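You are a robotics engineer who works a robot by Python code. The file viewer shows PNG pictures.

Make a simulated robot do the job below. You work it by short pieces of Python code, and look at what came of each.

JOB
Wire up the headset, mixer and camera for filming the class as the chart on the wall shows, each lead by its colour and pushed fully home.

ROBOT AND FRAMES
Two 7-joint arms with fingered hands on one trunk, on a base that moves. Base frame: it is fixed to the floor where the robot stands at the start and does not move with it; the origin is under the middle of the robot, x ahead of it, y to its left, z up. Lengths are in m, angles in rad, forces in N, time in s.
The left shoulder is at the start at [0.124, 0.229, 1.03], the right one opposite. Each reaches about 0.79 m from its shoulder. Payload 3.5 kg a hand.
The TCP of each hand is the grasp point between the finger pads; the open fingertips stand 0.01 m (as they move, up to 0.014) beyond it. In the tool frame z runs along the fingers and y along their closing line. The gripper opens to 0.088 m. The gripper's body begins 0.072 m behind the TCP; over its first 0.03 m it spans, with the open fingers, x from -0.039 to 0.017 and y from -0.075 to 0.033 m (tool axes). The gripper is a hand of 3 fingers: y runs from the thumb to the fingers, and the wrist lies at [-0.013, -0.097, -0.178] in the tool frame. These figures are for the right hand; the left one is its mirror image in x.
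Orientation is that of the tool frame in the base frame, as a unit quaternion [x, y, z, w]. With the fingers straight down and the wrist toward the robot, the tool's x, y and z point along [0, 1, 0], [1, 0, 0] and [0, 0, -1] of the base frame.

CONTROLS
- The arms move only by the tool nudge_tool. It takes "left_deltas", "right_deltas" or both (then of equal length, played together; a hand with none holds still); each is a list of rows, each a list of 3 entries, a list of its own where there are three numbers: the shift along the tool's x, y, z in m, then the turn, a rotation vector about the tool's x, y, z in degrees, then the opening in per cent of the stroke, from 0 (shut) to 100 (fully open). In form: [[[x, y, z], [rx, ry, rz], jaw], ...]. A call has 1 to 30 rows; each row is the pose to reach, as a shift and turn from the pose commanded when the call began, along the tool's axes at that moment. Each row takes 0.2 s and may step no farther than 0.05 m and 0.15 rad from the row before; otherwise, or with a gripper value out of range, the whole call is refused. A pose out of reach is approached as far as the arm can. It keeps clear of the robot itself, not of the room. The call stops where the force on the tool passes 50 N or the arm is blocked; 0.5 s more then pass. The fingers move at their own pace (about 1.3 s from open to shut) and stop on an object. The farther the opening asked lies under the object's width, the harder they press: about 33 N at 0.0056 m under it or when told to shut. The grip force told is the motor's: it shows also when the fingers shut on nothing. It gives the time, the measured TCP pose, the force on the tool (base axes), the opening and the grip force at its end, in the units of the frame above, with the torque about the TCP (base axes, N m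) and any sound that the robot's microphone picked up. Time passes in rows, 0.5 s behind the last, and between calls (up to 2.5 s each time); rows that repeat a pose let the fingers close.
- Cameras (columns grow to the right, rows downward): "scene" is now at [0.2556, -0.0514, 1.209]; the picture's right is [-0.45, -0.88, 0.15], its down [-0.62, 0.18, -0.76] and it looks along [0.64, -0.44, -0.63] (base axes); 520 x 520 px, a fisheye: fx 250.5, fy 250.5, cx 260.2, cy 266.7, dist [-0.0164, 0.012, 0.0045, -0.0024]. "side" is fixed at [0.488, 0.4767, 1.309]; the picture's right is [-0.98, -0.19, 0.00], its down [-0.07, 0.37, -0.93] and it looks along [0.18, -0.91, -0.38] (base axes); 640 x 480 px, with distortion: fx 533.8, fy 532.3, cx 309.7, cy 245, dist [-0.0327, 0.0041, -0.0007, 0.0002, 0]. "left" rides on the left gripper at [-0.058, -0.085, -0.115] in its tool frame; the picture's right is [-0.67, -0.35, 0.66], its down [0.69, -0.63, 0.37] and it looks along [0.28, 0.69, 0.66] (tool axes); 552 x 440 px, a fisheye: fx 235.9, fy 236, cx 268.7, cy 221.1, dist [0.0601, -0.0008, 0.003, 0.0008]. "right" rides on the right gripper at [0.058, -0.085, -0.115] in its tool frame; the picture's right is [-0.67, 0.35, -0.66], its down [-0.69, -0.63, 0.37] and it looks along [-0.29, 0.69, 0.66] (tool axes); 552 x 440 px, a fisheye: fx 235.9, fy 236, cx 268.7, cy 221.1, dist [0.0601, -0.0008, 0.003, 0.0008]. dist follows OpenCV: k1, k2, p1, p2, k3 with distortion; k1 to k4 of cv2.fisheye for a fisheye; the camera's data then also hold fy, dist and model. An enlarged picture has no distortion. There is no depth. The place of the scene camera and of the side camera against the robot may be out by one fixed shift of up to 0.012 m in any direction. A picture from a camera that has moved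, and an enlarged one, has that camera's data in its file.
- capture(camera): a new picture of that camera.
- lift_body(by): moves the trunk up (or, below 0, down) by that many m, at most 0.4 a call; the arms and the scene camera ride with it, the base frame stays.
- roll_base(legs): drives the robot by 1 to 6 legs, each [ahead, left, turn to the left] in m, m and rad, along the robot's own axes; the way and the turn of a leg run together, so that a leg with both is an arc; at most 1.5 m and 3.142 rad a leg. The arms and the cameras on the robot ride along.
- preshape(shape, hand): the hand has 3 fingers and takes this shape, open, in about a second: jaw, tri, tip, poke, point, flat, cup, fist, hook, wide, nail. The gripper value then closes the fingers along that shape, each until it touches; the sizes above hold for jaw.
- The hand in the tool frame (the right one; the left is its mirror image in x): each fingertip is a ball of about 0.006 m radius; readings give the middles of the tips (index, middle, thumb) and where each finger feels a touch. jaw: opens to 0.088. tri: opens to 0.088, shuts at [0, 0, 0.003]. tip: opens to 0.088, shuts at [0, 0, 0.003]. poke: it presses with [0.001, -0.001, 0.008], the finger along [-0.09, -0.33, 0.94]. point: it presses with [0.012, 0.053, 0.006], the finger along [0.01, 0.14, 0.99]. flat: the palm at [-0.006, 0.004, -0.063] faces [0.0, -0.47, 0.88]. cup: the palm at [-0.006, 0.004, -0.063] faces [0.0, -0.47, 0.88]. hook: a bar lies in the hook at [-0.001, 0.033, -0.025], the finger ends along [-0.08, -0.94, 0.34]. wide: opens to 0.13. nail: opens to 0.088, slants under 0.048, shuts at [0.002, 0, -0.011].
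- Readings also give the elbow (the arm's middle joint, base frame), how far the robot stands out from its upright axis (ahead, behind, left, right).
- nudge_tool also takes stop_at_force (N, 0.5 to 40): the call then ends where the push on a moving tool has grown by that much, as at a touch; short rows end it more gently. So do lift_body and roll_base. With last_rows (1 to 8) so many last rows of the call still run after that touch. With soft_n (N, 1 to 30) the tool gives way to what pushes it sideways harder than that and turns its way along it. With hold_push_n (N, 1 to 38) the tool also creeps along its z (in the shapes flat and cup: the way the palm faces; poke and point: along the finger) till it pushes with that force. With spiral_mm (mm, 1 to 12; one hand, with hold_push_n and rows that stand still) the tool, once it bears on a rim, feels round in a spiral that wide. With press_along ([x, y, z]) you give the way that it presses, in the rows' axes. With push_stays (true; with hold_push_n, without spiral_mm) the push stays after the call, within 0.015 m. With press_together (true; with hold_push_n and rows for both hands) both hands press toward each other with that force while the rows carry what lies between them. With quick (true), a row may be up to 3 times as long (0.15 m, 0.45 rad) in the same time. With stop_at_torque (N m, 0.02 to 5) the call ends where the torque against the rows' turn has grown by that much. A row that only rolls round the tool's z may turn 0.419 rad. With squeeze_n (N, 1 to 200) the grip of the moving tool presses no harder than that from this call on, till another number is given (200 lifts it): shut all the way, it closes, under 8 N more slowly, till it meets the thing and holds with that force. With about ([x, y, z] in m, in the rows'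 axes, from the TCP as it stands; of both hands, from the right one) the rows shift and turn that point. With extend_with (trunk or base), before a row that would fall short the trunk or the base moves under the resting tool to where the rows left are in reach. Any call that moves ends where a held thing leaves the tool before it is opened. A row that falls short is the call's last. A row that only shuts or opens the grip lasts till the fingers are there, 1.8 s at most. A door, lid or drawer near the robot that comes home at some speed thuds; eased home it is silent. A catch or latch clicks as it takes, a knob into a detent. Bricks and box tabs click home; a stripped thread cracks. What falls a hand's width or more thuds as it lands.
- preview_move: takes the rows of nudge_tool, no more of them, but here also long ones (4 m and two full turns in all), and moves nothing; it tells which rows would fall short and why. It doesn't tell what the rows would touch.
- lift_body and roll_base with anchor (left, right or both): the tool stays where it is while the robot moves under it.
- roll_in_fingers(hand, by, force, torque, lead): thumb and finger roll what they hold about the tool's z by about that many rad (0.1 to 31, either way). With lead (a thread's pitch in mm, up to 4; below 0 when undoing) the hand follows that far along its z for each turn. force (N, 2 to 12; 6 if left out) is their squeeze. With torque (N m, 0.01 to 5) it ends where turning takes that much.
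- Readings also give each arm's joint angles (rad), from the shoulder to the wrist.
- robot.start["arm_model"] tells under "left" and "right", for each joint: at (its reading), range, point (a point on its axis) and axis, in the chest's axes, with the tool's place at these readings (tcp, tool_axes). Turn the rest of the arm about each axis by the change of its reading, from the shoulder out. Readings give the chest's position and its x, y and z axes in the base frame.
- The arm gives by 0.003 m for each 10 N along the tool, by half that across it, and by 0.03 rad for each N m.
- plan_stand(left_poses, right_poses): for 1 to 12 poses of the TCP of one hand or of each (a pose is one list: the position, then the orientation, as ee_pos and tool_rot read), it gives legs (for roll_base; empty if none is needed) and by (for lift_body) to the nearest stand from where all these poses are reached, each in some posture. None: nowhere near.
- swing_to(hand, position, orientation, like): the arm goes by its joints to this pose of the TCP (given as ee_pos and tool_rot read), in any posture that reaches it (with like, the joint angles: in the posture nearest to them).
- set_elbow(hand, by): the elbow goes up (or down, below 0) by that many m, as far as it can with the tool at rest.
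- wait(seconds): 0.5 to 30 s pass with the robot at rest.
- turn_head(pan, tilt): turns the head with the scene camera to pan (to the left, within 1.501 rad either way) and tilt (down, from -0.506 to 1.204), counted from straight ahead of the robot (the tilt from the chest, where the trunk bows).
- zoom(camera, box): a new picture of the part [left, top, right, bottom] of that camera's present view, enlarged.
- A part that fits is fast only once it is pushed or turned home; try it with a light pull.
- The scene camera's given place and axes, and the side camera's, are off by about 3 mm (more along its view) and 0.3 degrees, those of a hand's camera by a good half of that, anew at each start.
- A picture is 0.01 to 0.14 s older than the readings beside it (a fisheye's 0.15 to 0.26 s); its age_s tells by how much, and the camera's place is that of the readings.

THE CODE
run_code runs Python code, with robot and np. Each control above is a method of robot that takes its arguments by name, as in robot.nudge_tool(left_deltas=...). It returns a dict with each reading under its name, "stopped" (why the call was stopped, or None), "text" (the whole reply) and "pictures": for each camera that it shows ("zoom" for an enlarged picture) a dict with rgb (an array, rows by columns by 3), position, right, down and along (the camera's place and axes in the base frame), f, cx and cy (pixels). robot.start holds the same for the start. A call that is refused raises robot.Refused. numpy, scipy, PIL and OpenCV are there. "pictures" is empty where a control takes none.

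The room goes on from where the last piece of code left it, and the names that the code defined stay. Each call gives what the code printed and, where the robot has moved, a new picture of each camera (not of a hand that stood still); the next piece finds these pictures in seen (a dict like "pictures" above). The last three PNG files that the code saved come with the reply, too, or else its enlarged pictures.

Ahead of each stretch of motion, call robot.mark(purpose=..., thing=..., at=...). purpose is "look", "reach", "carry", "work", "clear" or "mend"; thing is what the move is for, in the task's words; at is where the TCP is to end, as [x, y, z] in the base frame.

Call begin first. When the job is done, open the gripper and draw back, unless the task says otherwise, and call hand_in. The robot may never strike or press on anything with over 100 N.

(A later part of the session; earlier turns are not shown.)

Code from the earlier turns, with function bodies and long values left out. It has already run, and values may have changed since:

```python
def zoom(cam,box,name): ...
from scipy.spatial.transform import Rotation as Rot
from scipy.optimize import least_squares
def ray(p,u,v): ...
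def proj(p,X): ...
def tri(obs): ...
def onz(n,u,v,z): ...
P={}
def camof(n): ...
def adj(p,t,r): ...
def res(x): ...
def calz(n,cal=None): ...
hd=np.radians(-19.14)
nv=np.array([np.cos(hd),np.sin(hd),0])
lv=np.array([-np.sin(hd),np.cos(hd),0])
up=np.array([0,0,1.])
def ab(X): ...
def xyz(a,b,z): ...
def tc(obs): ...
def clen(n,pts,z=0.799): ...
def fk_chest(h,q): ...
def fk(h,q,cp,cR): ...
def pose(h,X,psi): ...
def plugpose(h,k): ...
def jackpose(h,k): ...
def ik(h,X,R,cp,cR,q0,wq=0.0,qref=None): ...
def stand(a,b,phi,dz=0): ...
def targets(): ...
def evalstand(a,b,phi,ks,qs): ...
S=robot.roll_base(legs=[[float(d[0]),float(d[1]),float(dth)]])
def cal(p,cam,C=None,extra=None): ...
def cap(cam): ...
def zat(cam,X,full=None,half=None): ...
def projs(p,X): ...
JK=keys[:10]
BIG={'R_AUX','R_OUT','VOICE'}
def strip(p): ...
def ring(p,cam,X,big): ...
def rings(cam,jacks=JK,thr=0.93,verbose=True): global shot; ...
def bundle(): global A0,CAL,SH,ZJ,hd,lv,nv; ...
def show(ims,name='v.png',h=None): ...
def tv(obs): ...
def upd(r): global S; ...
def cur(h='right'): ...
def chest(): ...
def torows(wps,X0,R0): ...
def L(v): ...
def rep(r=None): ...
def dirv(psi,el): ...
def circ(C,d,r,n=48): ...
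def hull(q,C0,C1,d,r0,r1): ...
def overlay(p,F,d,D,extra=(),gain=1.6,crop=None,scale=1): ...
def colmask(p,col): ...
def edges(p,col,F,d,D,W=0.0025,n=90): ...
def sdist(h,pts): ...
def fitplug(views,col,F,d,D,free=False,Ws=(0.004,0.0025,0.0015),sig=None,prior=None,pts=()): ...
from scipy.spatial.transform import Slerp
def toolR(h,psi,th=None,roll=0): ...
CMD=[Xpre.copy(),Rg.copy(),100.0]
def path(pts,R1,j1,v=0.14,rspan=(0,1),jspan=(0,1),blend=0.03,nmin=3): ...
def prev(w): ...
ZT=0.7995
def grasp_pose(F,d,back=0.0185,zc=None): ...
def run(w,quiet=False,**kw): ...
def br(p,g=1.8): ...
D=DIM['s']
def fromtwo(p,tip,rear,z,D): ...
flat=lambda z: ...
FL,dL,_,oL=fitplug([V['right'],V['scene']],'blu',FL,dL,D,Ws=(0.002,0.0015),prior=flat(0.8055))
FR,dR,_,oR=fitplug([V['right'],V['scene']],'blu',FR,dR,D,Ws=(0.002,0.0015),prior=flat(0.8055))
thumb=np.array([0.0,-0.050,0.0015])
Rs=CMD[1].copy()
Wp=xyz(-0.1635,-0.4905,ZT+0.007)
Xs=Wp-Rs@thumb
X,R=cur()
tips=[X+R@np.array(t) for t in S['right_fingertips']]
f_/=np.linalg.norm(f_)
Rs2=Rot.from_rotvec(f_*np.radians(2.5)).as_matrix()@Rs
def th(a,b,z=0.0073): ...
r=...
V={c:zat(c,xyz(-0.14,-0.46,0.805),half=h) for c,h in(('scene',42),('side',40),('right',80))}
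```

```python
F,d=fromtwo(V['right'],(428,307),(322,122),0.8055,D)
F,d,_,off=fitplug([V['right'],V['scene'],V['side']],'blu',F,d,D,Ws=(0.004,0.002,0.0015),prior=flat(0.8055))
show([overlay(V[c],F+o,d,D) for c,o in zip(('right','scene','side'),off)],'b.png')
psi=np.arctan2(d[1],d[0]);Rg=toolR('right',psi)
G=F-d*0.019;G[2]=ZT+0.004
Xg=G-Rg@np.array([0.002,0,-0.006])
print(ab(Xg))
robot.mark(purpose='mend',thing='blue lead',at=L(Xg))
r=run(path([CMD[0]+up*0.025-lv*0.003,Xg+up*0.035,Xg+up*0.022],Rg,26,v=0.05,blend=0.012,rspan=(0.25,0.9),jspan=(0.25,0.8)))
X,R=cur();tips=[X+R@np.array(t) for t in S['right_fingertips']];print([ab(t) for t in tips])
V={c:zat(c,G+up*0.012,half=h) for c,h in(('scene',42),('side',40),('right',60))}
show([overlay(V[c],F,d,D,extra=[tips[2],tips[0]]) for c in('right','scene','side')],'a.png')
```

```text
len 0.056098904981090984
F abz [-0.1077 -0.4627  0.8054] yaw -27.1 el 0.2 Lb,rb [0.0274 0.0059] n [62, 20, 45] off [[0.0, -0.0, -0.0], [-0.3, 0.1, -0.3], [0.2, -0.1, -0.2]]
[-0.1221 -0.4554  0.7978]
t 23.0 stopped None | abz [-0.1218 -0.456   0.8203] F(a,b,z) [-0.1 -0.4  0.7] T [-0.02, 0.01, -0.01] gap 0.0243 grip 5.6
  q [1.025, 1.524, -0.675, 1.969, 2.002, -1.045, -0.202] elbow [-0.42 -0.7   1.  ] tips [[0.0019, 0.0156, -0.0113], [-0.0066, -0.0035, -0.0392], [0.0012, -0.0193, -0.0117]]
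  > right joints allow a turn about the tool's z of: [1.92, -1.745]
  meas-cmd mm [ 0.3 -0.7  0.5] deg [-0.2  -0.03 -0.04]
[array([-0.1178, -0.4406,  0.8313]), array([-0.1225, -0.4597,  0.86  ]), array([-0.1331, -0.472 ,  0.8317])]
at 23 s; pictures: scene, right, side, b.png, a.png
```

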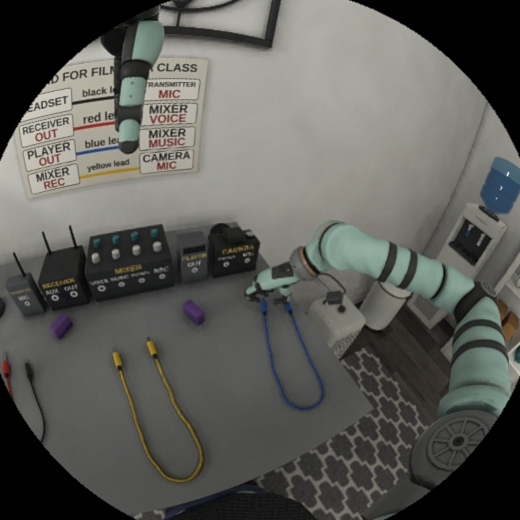

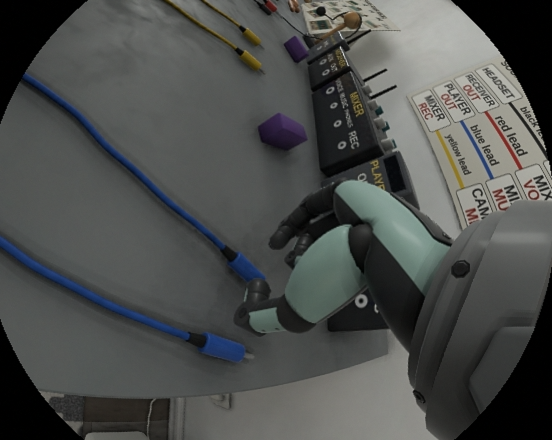

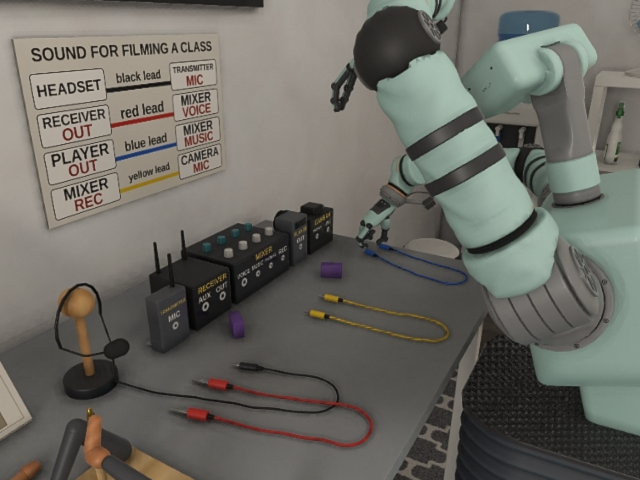

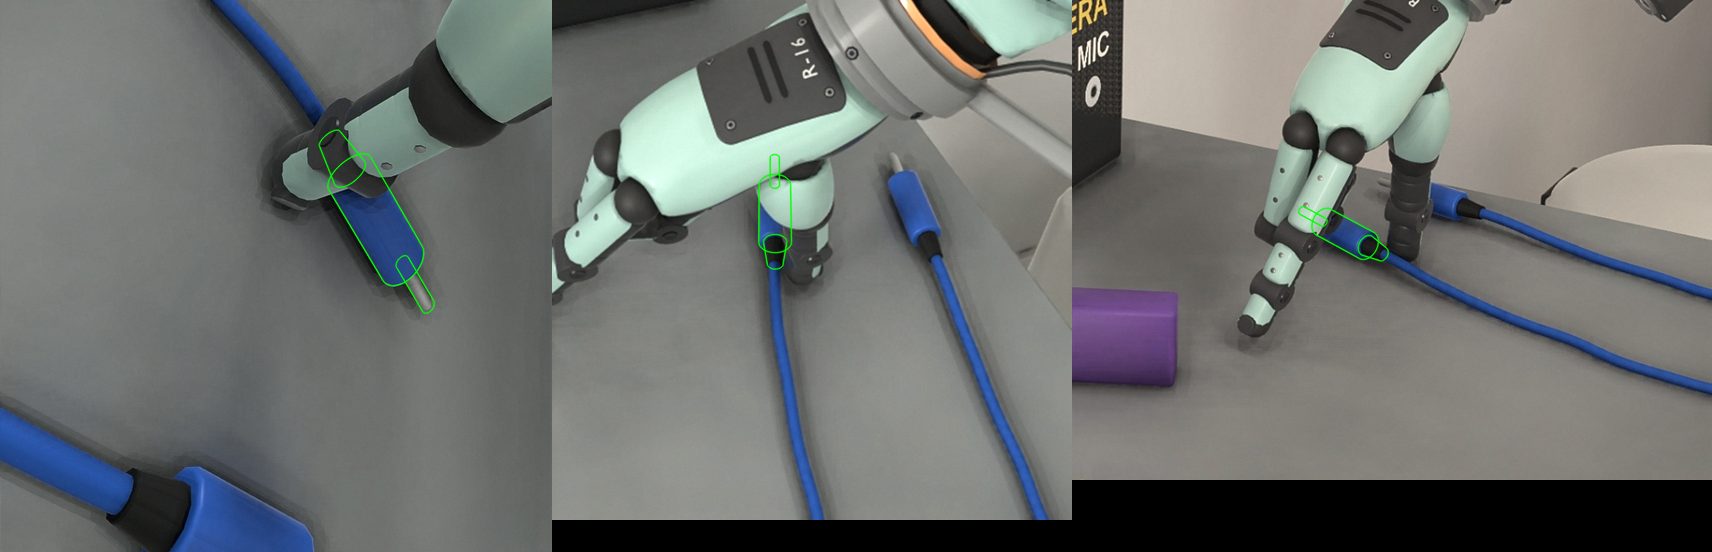

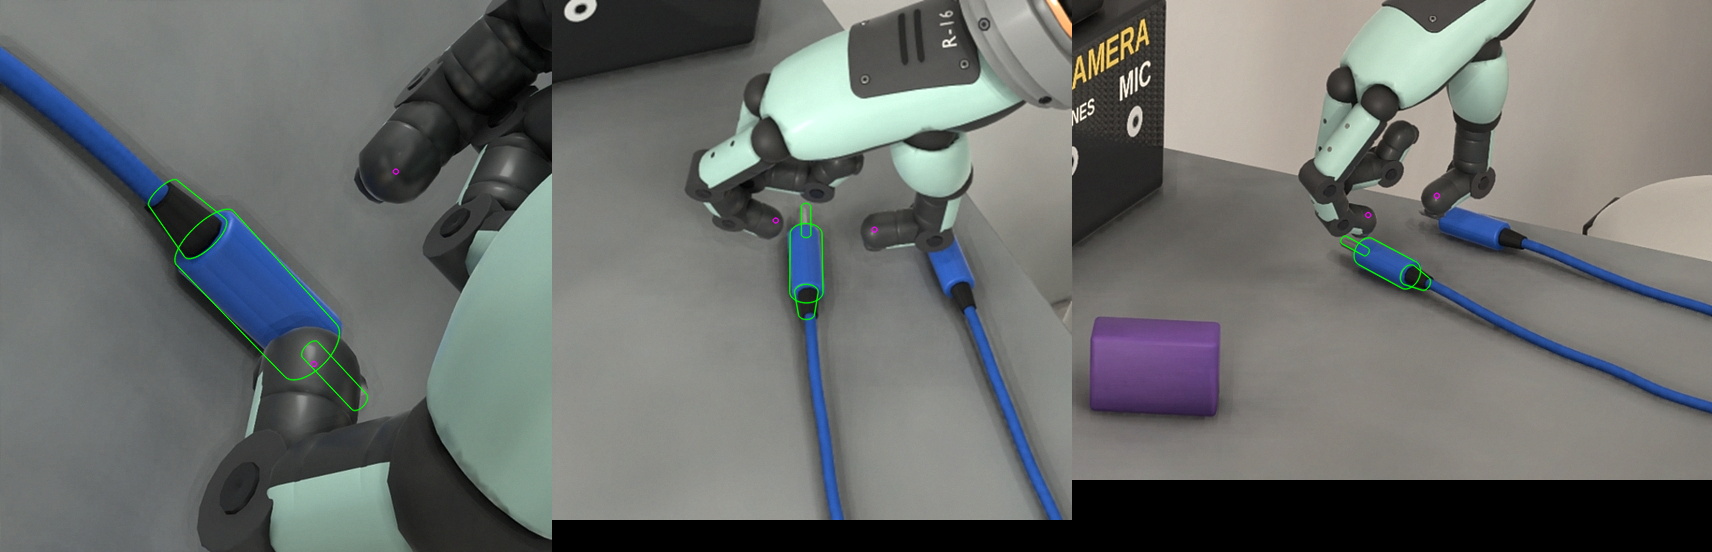

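```python
X,R=cur()
for nm,o in {'MCPmid':[(V['scene'],757-552,87),(V['side'],1340-1072,82)],'MCPidx':[(V['scene'],767-552,135),(V['side'],1380-1072,101)],'DIPmid':[(V['scene'],819-552,192),(V['side'],1393-1072,173),(V['right'],445,235)],
 'thIP':[(V['scene'],935-552,240),(V['side'],1485-1072,183),(V['right'],238,488)],'idxPIP':[(V['scene'],706-552,186),(V['side'],1327-1072,191)]}.items():
    Y,e=tv(o);print(nm,R.T@(Y-X),e)
p=zat('left',G+up*0.03,half=40)
p2=zat('side',G+up*0.04,half=25);p3=zat('scene',G+up*0.04,half=25)
show([br(p),br(p2),br(p3)],'a.png')
```

```text
MCPmid [-0.0088  0.0305 -0.0679] [0.4, 0.4]
MCPidx [ 0.0108  0.0265 -0.0683] [0.6, 0.6]
DIPmid [-0.0025  0.002  -0.0242] [0.6, 0.5, 0.6]
thIP [ 0.0055 -0.0399 -0.0153] [0.2, 0.3, 0.2]
idxPIP [ 0.0053  0.0417 -0.0301] [0.7, 0.7]
at 23 s; pictures: a.png
```

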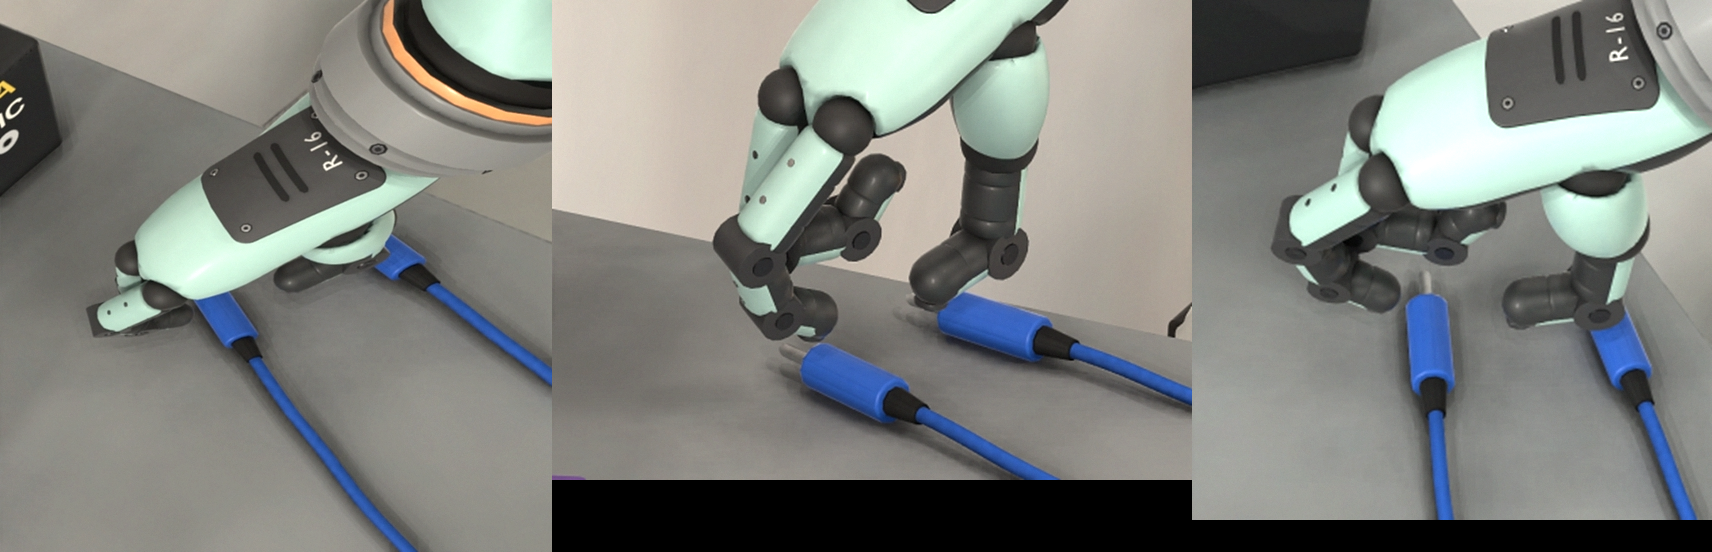

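```python
PINCH=np.array([0.0016,-0.0003,-0.0115])
def nail_pose(F,d,s=0.018,h=0.0085):
    psi=np.arctan2(d[1],d[0]);R=toolR('right',psi);G=F-dirv(psi,0)*s;G[2]=ZT+h
    return G-R@PINCH,R
Xg,Rg=nail_pose(F,d)
robot.mark(purpose='mend',thing='blue lead',at=L(Xg))
r=run(path([Xg],Rg,26,v=0.025),stop_at_force=4)
if not r['stopped']:
    X0,R0,j0=CMD
    r=run([(X0,R0,j0)]*3,hold_push_n=3)
    X,R=cur();print([ab(X+R@np.array(t)) for t in S['right_fingertips']])
V={c:zat(c,F-d*0.015,half=h) for c,h in(('scene',30),('side',30),('right',50))}
show([overlay(V[c],F,d,D) for c in('right','scene','side')],'a.png')
```

```text
t 24.4 stopped None | abz [-0.1211 -0.4558  0.7959] F(a,b,z) [0.1 0.3 0.2] T [0.02, 0.01, 0.03] gap 0.0222 grip 0.1
  q [0.984, 1.491, -0.689, 1.955, 1.946, -1.005, -0.227] elbow [-0.42 -0.7   0.99] tips [[0.0017, 0.0166, -0.0106], [-0.007, -0.0028, -0.0404], [0.0012, -0.0175, -0.0106]]
  > right_touch: [[0.0055, 0.0142, -0.0032], -, -]
  > right joints allow a turn about the tool's z of: [1.92, -4.189]
  meas-cmd mm [-0.3 -0.  -0.9] deg [-0.25 -0.13 -0.04]
t 25.3 stopped None | abz [-0.1206 -0.4536  0.7957] F(a,b,z) [ 0.8 -0.1  3.1] T [0.04, -0.03, 0.02] gap 0.0229 grip 0.0
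  q [0.983, 1.491, -0.689, 1.951, 1.946, -1.002, -0.232] elbow [-0.41 -0.7   0.99] tips [[0.0013, 0.0172, -0.011], [-0.007, -0.0028, -0.0404], [0.0012, -0.0175, -0.0106]]
  > right_mean force: [0.44, 0.65, 2.39]
  > right_touch: [[0.0053, 0.0137, -0.0053], -, -]
  > right joints allow a turn about the tool's z of: [1.92, -4.189]
  meas-cmd mm [0. 0. 0.] deg [0. 0. 0.]
[array([-0.1153, -0.437 ,  0.8065]), array([-0.1208, -0.4568,  0.8367]), array([-0.1309, -0.468 ,  0.8059])]
at 25 s; pictures: scene, right, side, a.png
```

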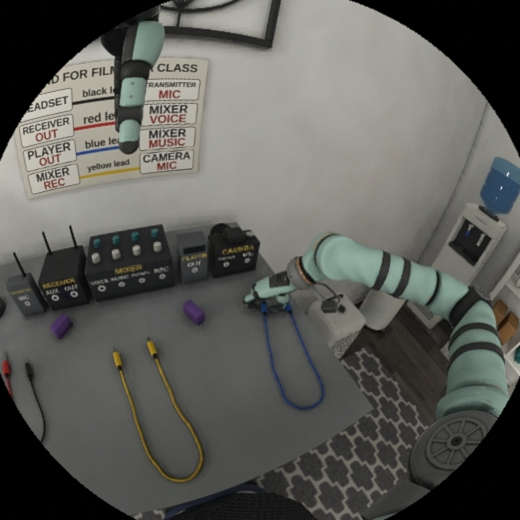

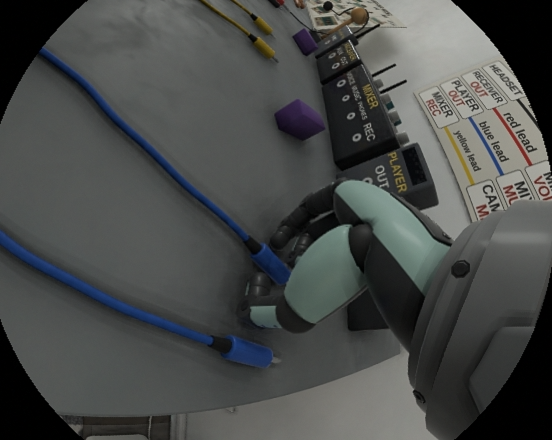

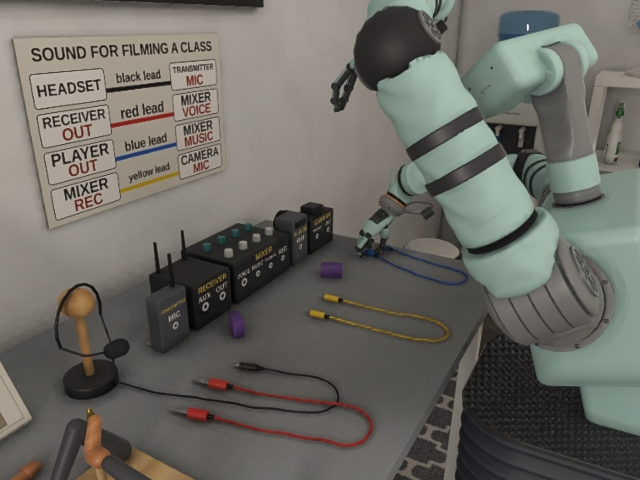

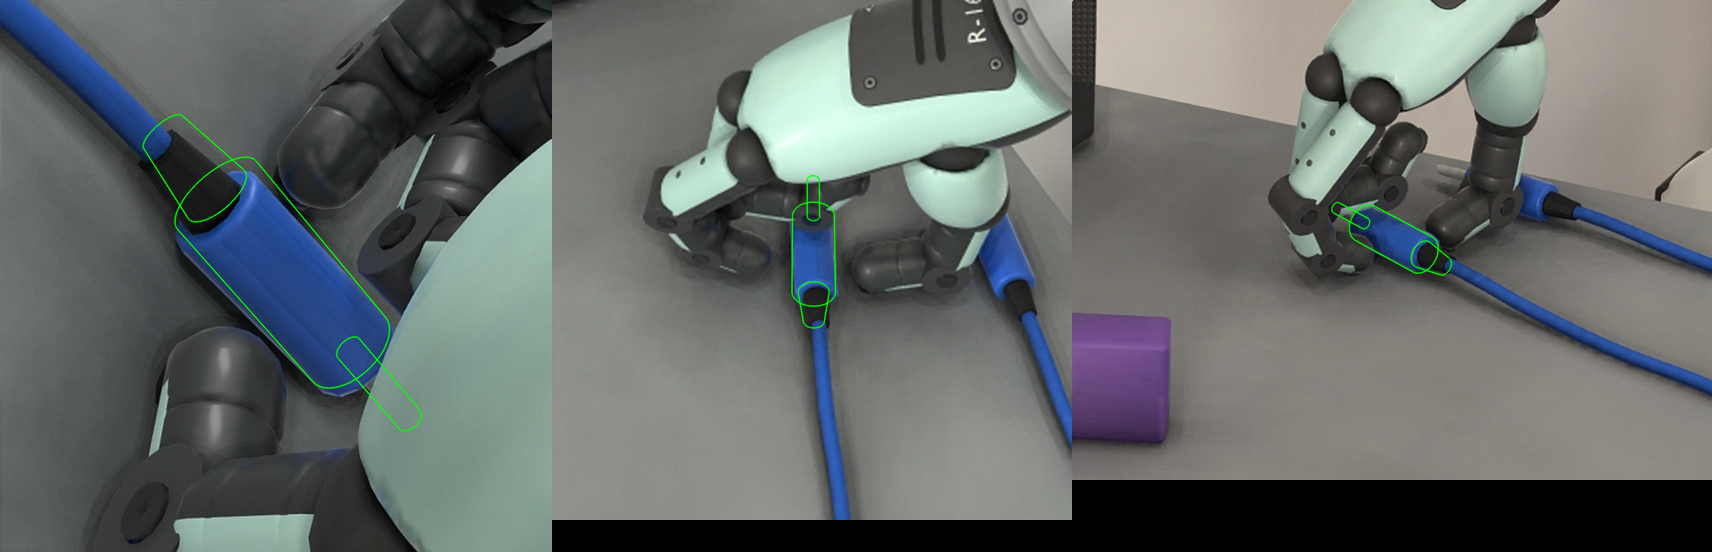

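```python
X0,R0,j0=CMD
r=run([(X0,R0,0)]*2,hold_push_n=3,squeeze_n=5)
V={c:zat(c,F-d*0.015,half=h) for c,h in(('scene',30),('side',30),('right',50))}
show([overlay(V[c],F,d,D) for c in('right','scene','side')],'a.png')
```

```text
t 27.0 stopped None | abz [-0.1204 -0.4535  0.7957] F(a,b,z) [-0.2  0.5  2.5] T [0.01, 0.02, -0.01] gap 0.0078 grip 5.1
  q [0.984, 1.489, -0.691, 1.95, 1.946, -1.005, -0.229] elbow [-0.41 -0.7   0.99] tips [[0.0033, 0.0082, -0.0107], [-0.0071, -0.0026, -0.0446], [0.0017, -0.012, -0.0114]]
  > right_mean force: [0.6, 0.41, 2.38]
  > right_touch: [[0.0039, 0.0046, -0.0078], -, [0.0021, -0.0077, -0.0103]]
  > right joints allow a turn about the tool's z of: [1.92, -4.189]
  meas-cmd mm [0. 0. 0.] deg [0. 0. 0.]
at 27 s; pictures: scene, right, side, a.png
```

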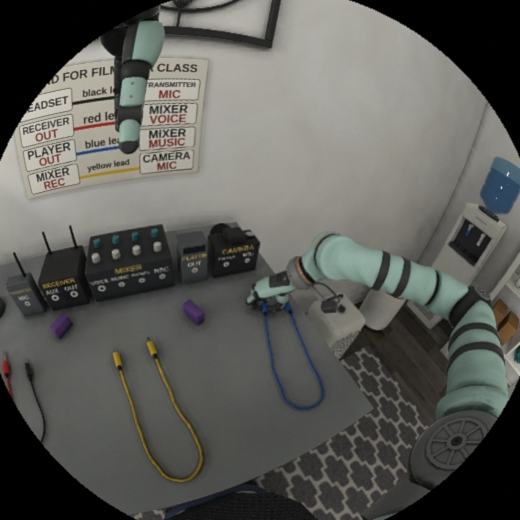

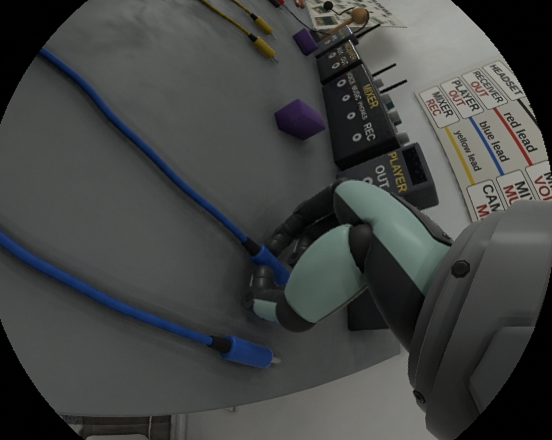

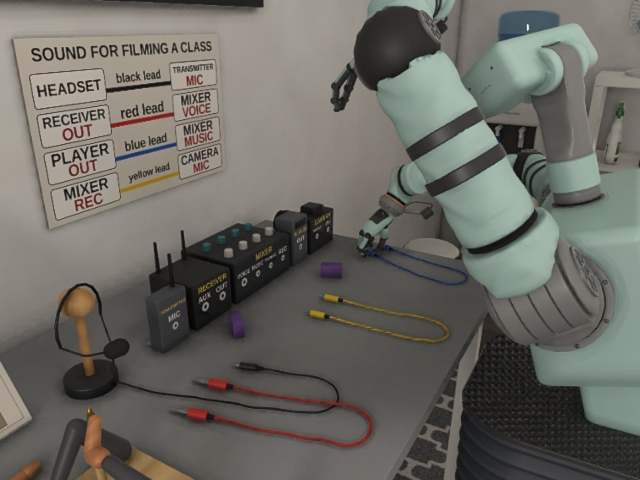

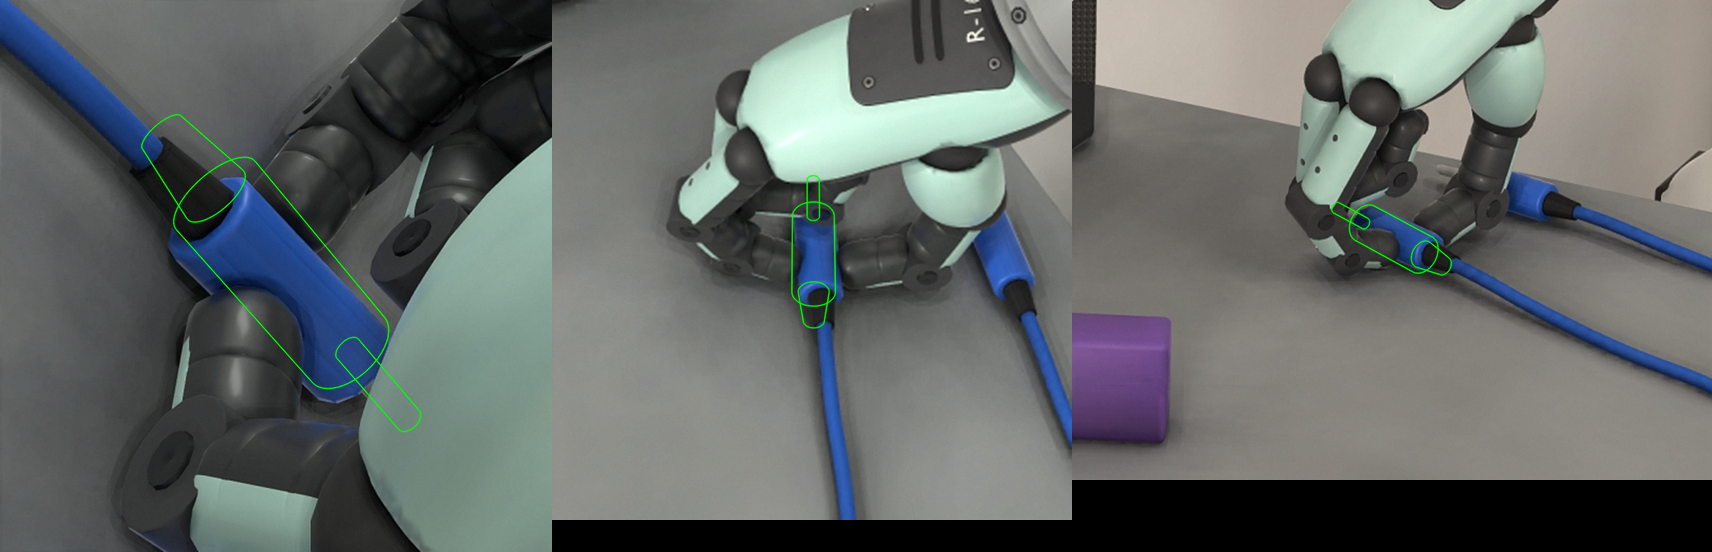

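```python
PIN=np.array([0.0025,-0.002,-0.0105])
Rj=toolR('right',hd)
def pinch_at(X,R): return X-R@PIN
Xp=pinch_at(P['P_OUT']-nv*(0.034+0.015)+up*0.001,Rj)
robot.mark(purpose='carry',thing='blue lead',at=L(Xp))
X0=CMD[0]
w=path([X0+up*0.055,Xp+up*0.014-nv*0.008,Xp],Rj,0,v=0.06,blend=0.025,rspan=(0.2,0.9))
prev(w)
r=run(w)
tipg=P['P_OUT']-nv*0.015
V={c:zat(c,tipg-nv*0.012,half=h) for c,h in(('scene',30),('side',30),('right',60),('left',30))}
show([br(V[c]) for c in('right','scene')],'a.png');show([br(V[c]) for c in('side','left')],'b.png')
```

```text
preview: every row is in reach
t 30.8 stopped None | abz [-0.0445 -0.3356  0.8292] F(a,b,z) [ 0.3 -0.1  0.2] T [0.02, 0.01, 0.01] gap 0.0065 grip 5.2
  q [1.395, 0.993, -0.794, 1.484, 2.192, -1.482, -0.487] elbow [-0.29 -0.6   0.96] tips [[0.0033, 0.0078, -0.0095], [-0.0069, -0.0017, -0.0478], [0.0021, -0.0119, -0.0109]]
  > right_touch: [[0.0031, 0.0047, -0.0099], -, [0.002, -0.0089, -0.0112]]
  > right joints allow a turn about the tool's z of: [2.443, -1.222]
  meas-cmd mm [ 0.5 -0.9 -1.3] deg [0.19 0.17 0.21]
at 31 s; pictures: scene, right, side, a.png, b.png
```

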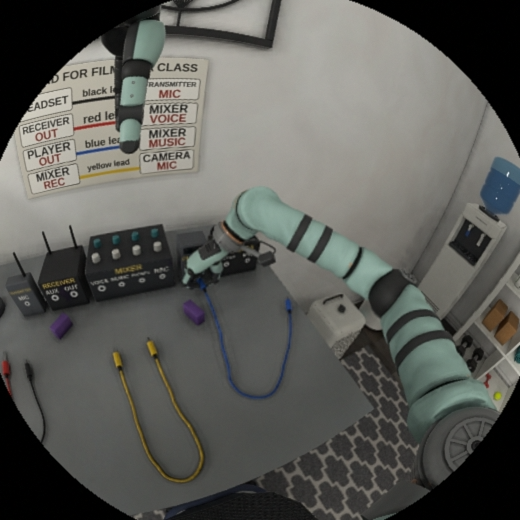

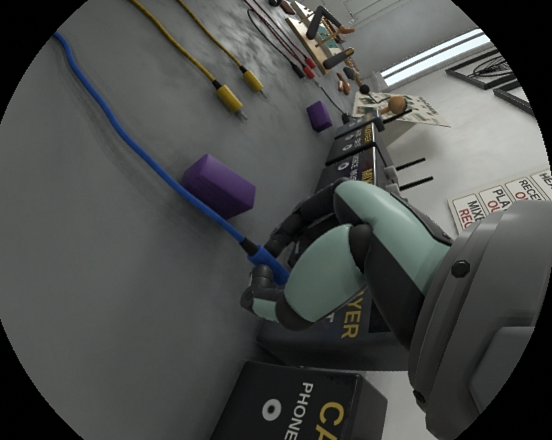

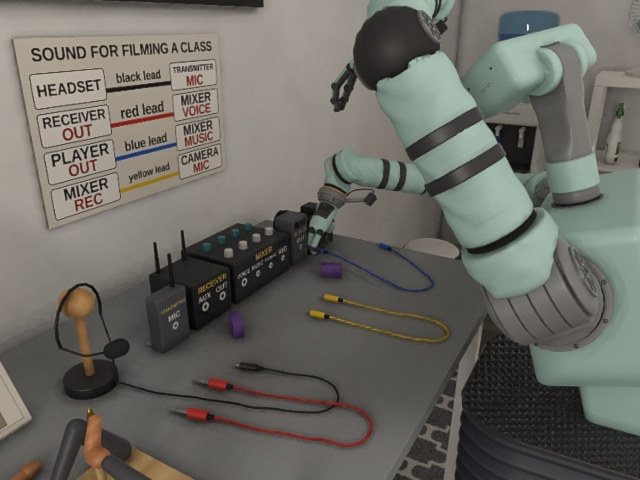

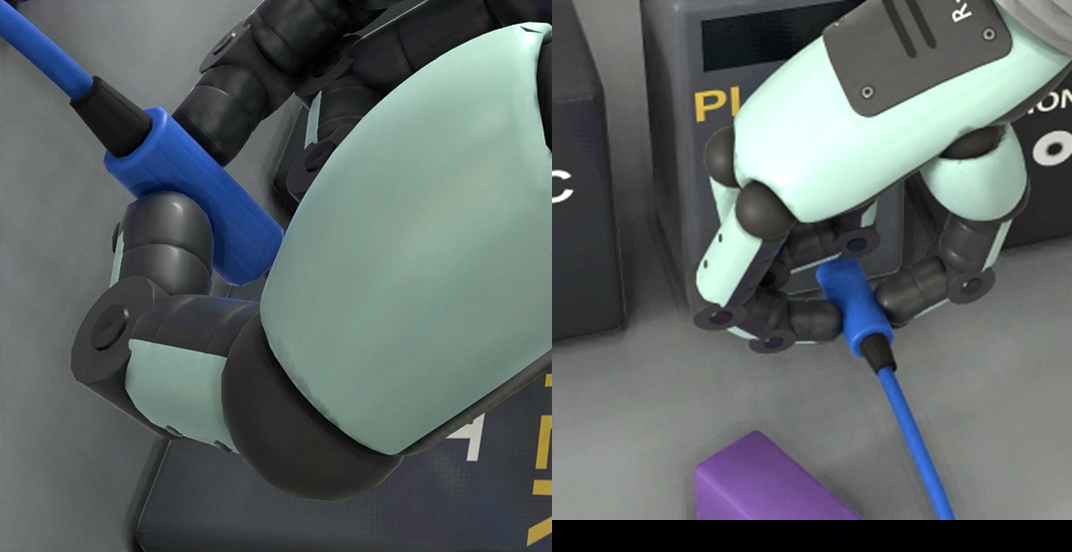

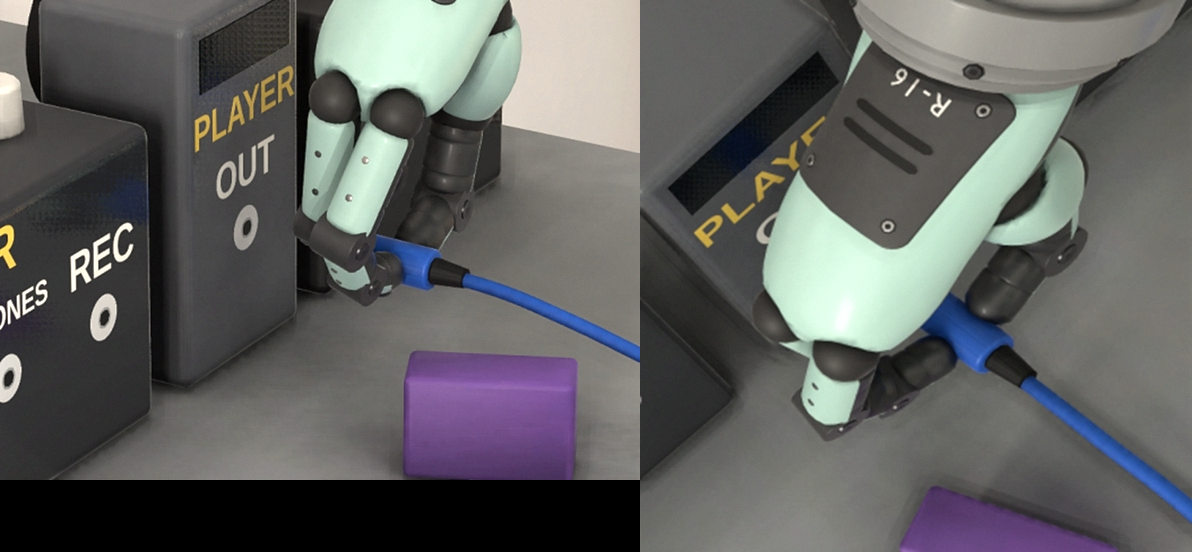

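```python
def fixcam(cam,near,n=4,verbose=True):
    full=cap(cam);obs=[]
    for k in sorted(JK,key=lambda k:np.linalg.norm(P[k]-near)):
        p=zat(cam,P[k],full)
        if p is None: continue
        uv,sc,dd,im=ring(p,cam,P[k],k in BIG)
        if sc>0.955: obs.append((k,strip(p),uv,dd))
        if len(obs)>=n: break
    def f(e):
        r=list(e/np.array([.0012]*3+[.0015]*3))
        for k,p,uv,_ in obs:
            q=cal(p,cam,extra=e);r+=list((projs(q,P[k])-uv)/q['f']*((P[k]-q['position'])@q['along'])/(0.00015+0.001*np.linalg.norm(P[k]-near)))
        return r
    e=least_squares(f,np.zeros(6),x_scale=0.001).x
    if verbose: print(cam,[(k,round(dd@lv*1e3,1),round(dd[2]*1e3,1)) for k,_,_,dd in obs],'fix',(e*1e3).round(1))
    return e,len(obs)
for c in V: V[c]['fix'],_=fixcam(c,P['P_OUT'])
X,R=cur();Gp=X+R@PIN
F0=Gp+nv*0.02;LT=D['Lb']+D['Lr']
views=[V['right'],V['scene'],V['side'],V['left']]
pts=[(V['right'],-LT,83,91),(V['scene'],-LT,886-552,369),(V['side'],-LT,466,279),(V['left'],-LT,1027-640,379)]
SG={'right':0.0005,'scene':0.0003,'side':0.0003,'left':0.0004}
F,d,_,off=fitplug(views,'blu',F0,nv,D,Ws=(0.003,0.002,0.001),sig=SG)
F,d,_,off=fitplug(views,'blu',F,d,D,Ws=(0.001,),sig=SG,pts=pts)
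print('tip rel jack',(ab(F+d*0.014)-ab(P['P_OUT']))*1e3)
print('in tool F',R.T@(F-X),'d',R.T@d)
show([overlay(p,F+o,d,D) for p,o in zip(views[:2],off[:2])],'a.png');show([overlay(p,F+o,d,D,extra=[P['P_OUT']]) for p,o in zip(views[2:],off[2:])],'b.png')
```

```text
scene [('REC', np.float64(-0.3), np.float64(-0.3)), ('C_PH', np.float64(-0.3), np.float64(-0.6)), ('PHONES', np.float64(-0.4), np.float64(-0.4)), ('C_MIC', np.float64(-0.2), np.float64(-0.6))] fix [-0.1 -0.2 -0.6  0.4 -0.2 -0.4]
side [('P_OUT', np.float64(0.0), np.float64(-0.0)), ('REC', np.float64(-0.0), np.float64(0.0)), ('PHONES', np.float64(-0.1), np.float64(0.0)), ('MUSIC', np.float64(-0.0), np.float64(-0.0))] fix [-0.   0.1 -0.1  0.1  0.  -0.1]
right [('VOICE', np.float64(-5.2), np.float64(1.1)), ('R_OUT', np.float64(-6.4), np.float64(1.3)), ('R_AUX', np.float64(-7.5), np.float64(1.4))] fix [-0.5 -1.5 -0.2  0.8 -0.3 -0.4]
left [('REC', np.float64(-0.4), np.float64(1.3)), ('PHONES', np.float64(-0.7), np.float64(1.5)), ('MUSIC', np.float64(-0.9), np.float64(1.6)), ('VOICE', np.float64(-1.1), np.float64(1.5))] fix [-0.   0.6 -0.5 -0.6  0.1 -0. ]
F abz [-0.0294 -0.3383  0.8386] yaw 3.0 el 1.6 Lb,rb [0.0274 0.0059] n [46, 55, 33, 33] off [[0.6, 0.4, 0.7], [-0.7, -0.4, -0.6], [0.3, 0.0, 0.3], [0.4, 0.4, 0.1]]
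F abz [-0.0323 -0.3382  0.8392] yaw 3.1 el 2.7 Lb,rb [0.0274 0.0059] n [30, 43, 34, 35] off [[-0.2, 0.1, -0.0], [0.1, -0.1, 0.1], [-0.1, -0.0, -0.1], [0.2, 0.1, 0.0]]
tip rel jack [-18.312   -0.6765   0.3076]
in tool F [-0.0135 -0.0025 -0.0083] d [-0.9943  0.0583  0.0897]
at 31 s; pictures: a.png, b.png
```

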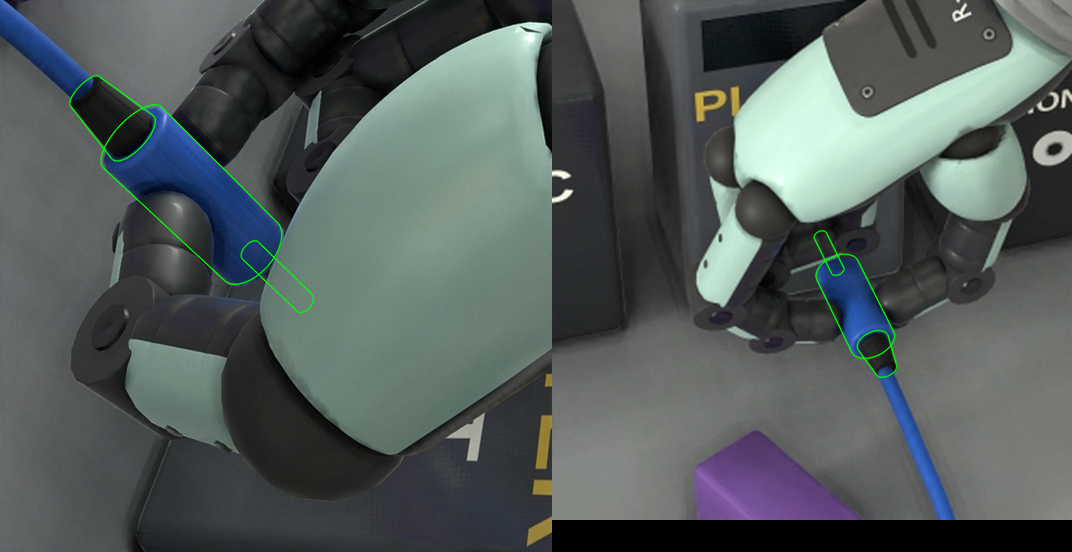

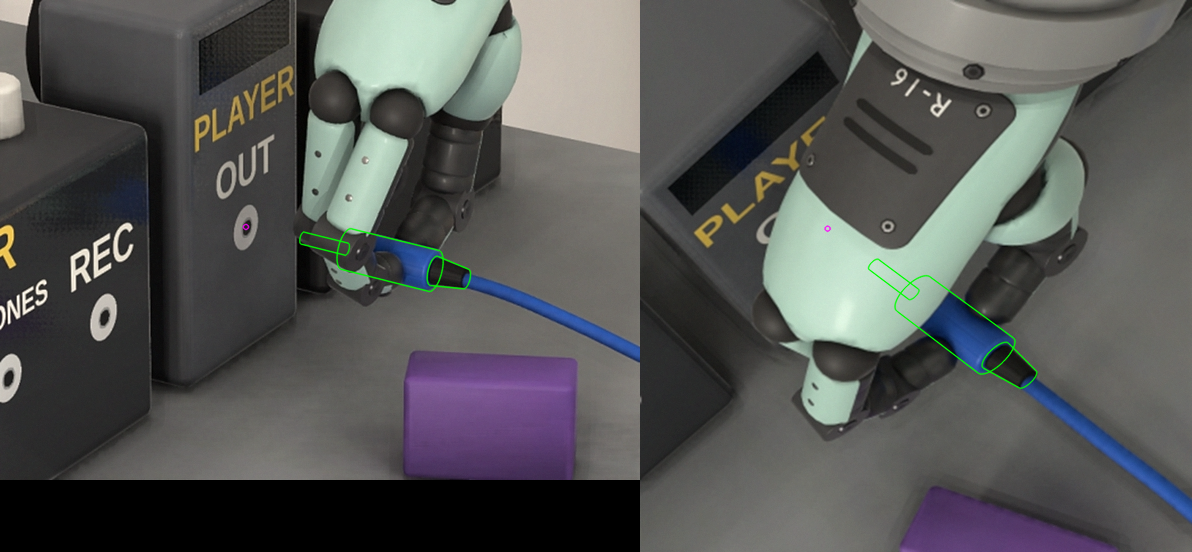

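```python
def align_rot(d,kp=1.0,ky=1.0):
    yaw=np.arctan2(d[1],d[0])-hd;el=np.arcsin(d[2])
    return (Rot.from_rotvec(lv*el*kp)*Rot.from_rotvec(-up*yaw*ky)).as_matrix()
def insertion(F,d,D,k,depth,kp=1.0,ky=1.0,slow=0.0016):
    X0,R0,j0=CMD;tip=F+d*D['Lp'];Q=align_rot(d,kp,ky);R1=Q@R0;rel=Q@(X0-tip)
    a0=(tip-P[k])@nv;w=[]
    a1=-0.004;n1=max(3,int(np.ceil((a1-a0)/0.004)))
    sp=Slerp([0,1],Rot.from_matrix([np.eye(3),Q]))
    for i in range(1,n1+1):
        t=i/n1;u=min(1,t*1.3);Qi=sp(u).as_matrix()
        T_=P[k]+nv*(a0+(a1-a0)*t)+(tip-P[k]-nv*a0)*(1-u)
        w.append((T_+Qi@(X0-tip),Qi@R0,j0))
    n2=int(np.ceil((depth-a1)/slow))
    for i in range(1,n2+1): w.append((P[k]+nv*(a1+(depth-a1)*i/n2)+rel,R1,j0))
    global TIPREL;TIPREL=R0.T@(tip-X0)
    return w
def depth(k):
    X,R=cur();return (ab(CMD[0]+CMD[1]@TIPREL)-ab(P[k]))*1e3
w=insertion(F,d,D,'P_OUT',0.0145,kp=0.6)
robot.mark(purpose='work',thing='blue lead into player OUT',at=L(w[-1][0]))
r=run(w,stop_at_force=4,squeeze_n=8)
print('tip (if no slip)',depth('P_OUT'))
def look(k,cams=(('scene',30),('side',30),('right',60),('left',30)),back=0.02):
    global V;V={c:zat(c,P[k]-nv*back,half=h) for c,h in cams};V={c:p for c,p in V.items() if p is not None}
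look('P_OUT')
show([br(V[c]) for c in('right','scene','side')],'a.png')
```

```text
t 33.6 stopped stopped in row 12 (right hand): the force on the tool changed by as much as was asked; the commanded pose now lies on the row's line, as far along as the tool got | abz [-0.0218 -0.3341  0.8302] F(a,b,z) [ 0.2  0.1 -0.9] T [0.0, -0.01, 0.01] gap 0.0065 grip 7.9
  q [1.44, 0.939, -0.808, 1.356, 2.19, -1.499, -0.48] elbow [-0.28 -0.58  0.96] tips [[0.0037, 0.0078, -0.0113], [-0.0074, -0.0018, -0.049], [0.0008, -0.0118, -0.0112]]
  > right_touch: [[0.0017, 0.0036, -0.0097], -, [0.0026, -0.008, -0.0109]]
  > right joints allow a turn about the tool's z of: [2.443, -1.396]
  > stopped in row 12 (right hand): the force on the tool changed by as much as was asked; the commanded pose now lies on the row's line, as far along as the tool got
  meas-cmd mm [-0.  -1.5 -0.8] deg [-0.06 -0.02  0.36]
tip (if no slip) [4.9672 0.     0.    ]
at 34 s; pictures: scene, right, side, a.png
```

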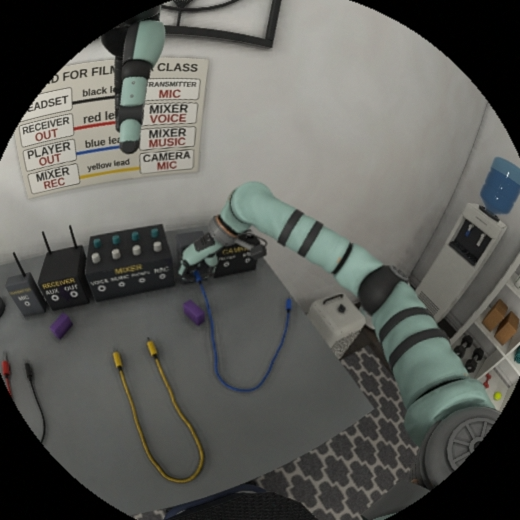

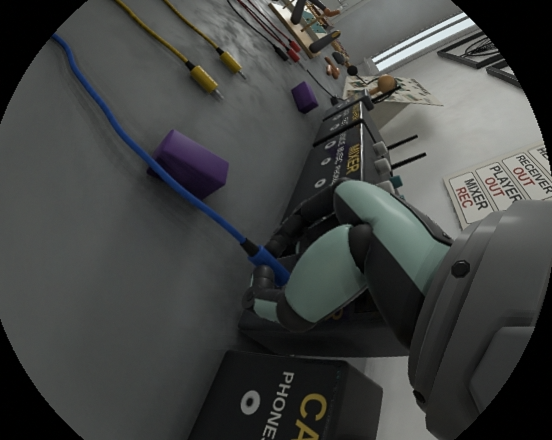

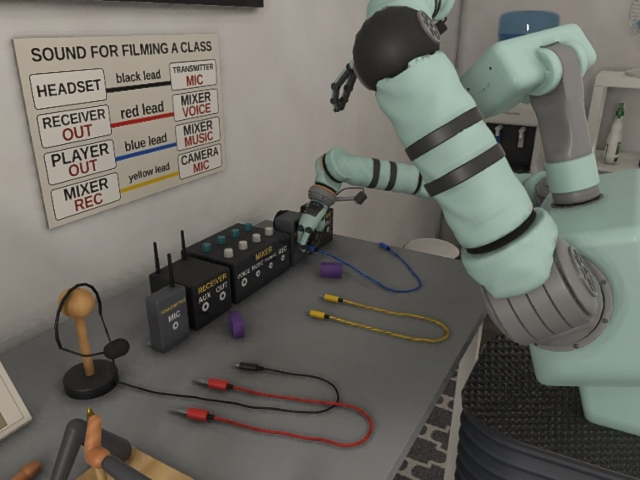

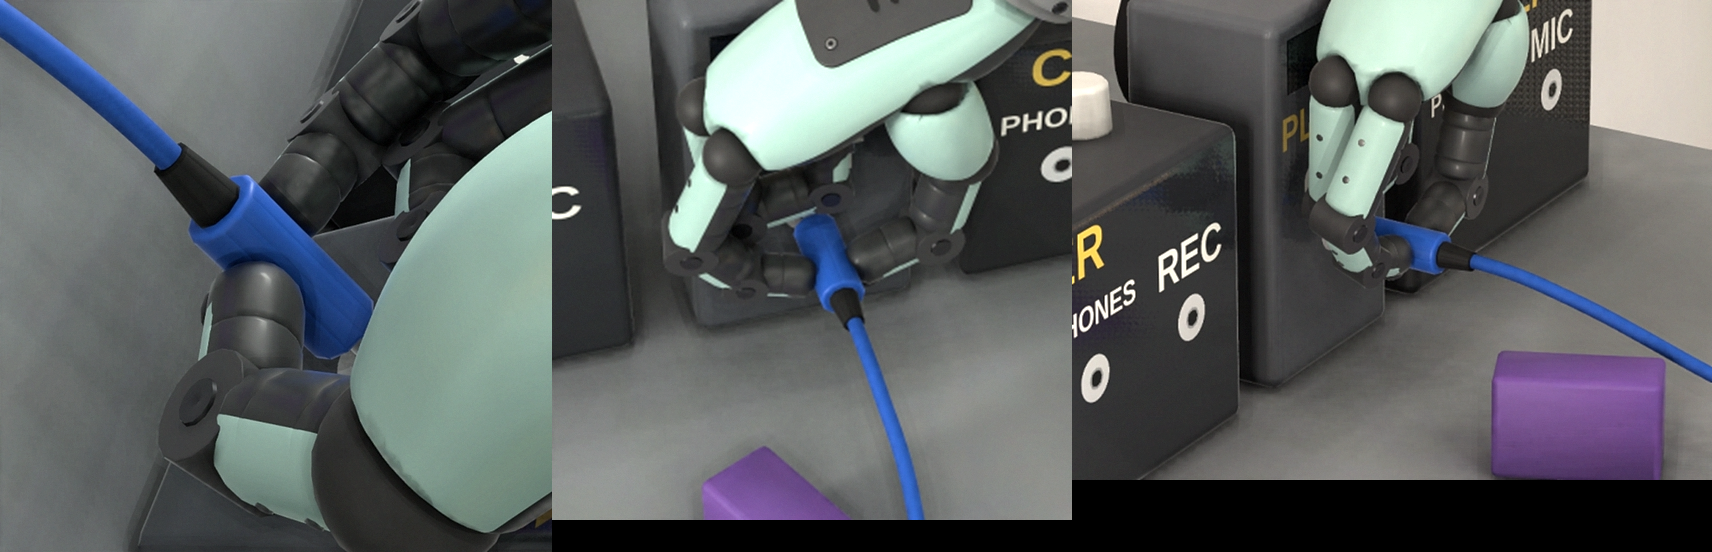

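```python
def fitplug(views,col,F,d,D,Ws=(0.003,0.002,0.0012),sig=None,prior=None,pts=(),verbose=True):
    x=np.r_[F,np.arctan2(d[1],d[0]),np.arcsin(d[2]/np.linalg.norm(d)),np.zeros(3*len(views))];x00=x.copy()
    sig=sig or {'right':0.0004,'scene':0.001,'side':0.001,'left':0.002}
    Q=[cal(p,p['cam'],extra=p.get('fix')) for p in views];Lb,rb=D['Lb'],D['rb']
    for W in Ws:
        E=[edges(p,col,x[:3]+x[5+3*i:8+3*i],dirv(*x[3:5]),D,W) for i,p in enumerate(views)]
        def f(x):
            r=[];d=dirv(*x[3:5])
            for i,(p,q,e) in enumerate(zip(views,Q,E)):
                F=x[:3]+x[5+3*i:8+3*i];ppm=q['f']/((F-q['position'])@q['along'])
                if len(e):
                    s_=sdist(hull(q,F,F-d*Lb,d,rb,rb),e)/ppm/0.0003
                    r+=list(np.where(s_>0,np.sqrt(2*(np.sqrt(1+s_**2)-1)),s_/np.sqrt(1+s_**2)))
                r+=list(x[5+3*i:8+3*i]/sig[p['cam']])
                for (pp,s0,u,v) in pts:
                    if pp is p: r+=list((projs(q,F+d*s0)-[u,v])/ppm/0.0002)
            r+=list((x[3:5]-x00[3:5])/0.5)
            if prior: r+=list(prior(x[:3],d))
            return np.array(r)
        x=least_squares(f,x,x_scale=np.r_[[.001]*3,.02,.02,[.001]*3*len(views)],max_nfev=25).x
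    d=dirv(*x[3:5]);off=x[5:].reshape(-1,3)
    if verbose: print('F abz',ab(x[:3]),'yaw',round(np.degrees(x[3]-hd),1),'el',round(np.degrees(x[4]),1),'n',[len(e) for e in E],'off',[(np.array([o@nv,o@lv,o[2]])*1e3).round(1).tolist() for o in off])
    return x[:3],d,D,off
def measure(k,col,F0,d0,D,name='a.png',fix=True,pts=(),Ws=(0.004,0.002,0.0012),crops=None):
    views=list(V.values())
    for p in views:
        if fix and 'fix' not in p: p['fix'],n=fixcam(p['cam'],P[k],verbose=False)
    F,d,_,off=fitplug(views,col,F0,d0,D,sig=SG,pts=pts,Ws=Ws)
    X,R=cur()
    print('tip rel jack mm',((ab(F+d*D['Lp'])-ab(P[k]))*1e3).round(1),'gap to face',round(-(F-P[k])@nv*1e3,1),'| in tool F',CMD[1].T@(F-CMD[0]),'d',(CMD[1].T@d).round(3))
    ims=[]
    for p,o in zip(views,off):
        q=cal(p,p['cam']);ppm=q['f']/((F-q['position'])@q['along']);c=min(260,ppm*0.042)
        ims.append(overlay(p,F+o,d,D,extra=[P[k]],crop=c,scale=210/c))
    show(ims,name);return F,d
F,d=measure('P_OUT','blu',P['P_OUT']-nv*0.010,nv,D)
```

```text
F abz [-0.0078 -0.3368  0.8393] yaw -0.1 el 0.9 n [72, 38, 63, 45] off [[-0.0, 0.1, -0.0], [-0.0, -0.0, -0.0], [0.1, -0.2, 0.0], [0.1, 0.0, 0.0]]
tip rel jack mm [ 6.2 -0.1 -0. ] gap to face 7.8 | in tool F [-0.0151 -0.0034 -0.0067] d [-0.994  0.052  0.096]
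at 34 s; pictures: a.png
```

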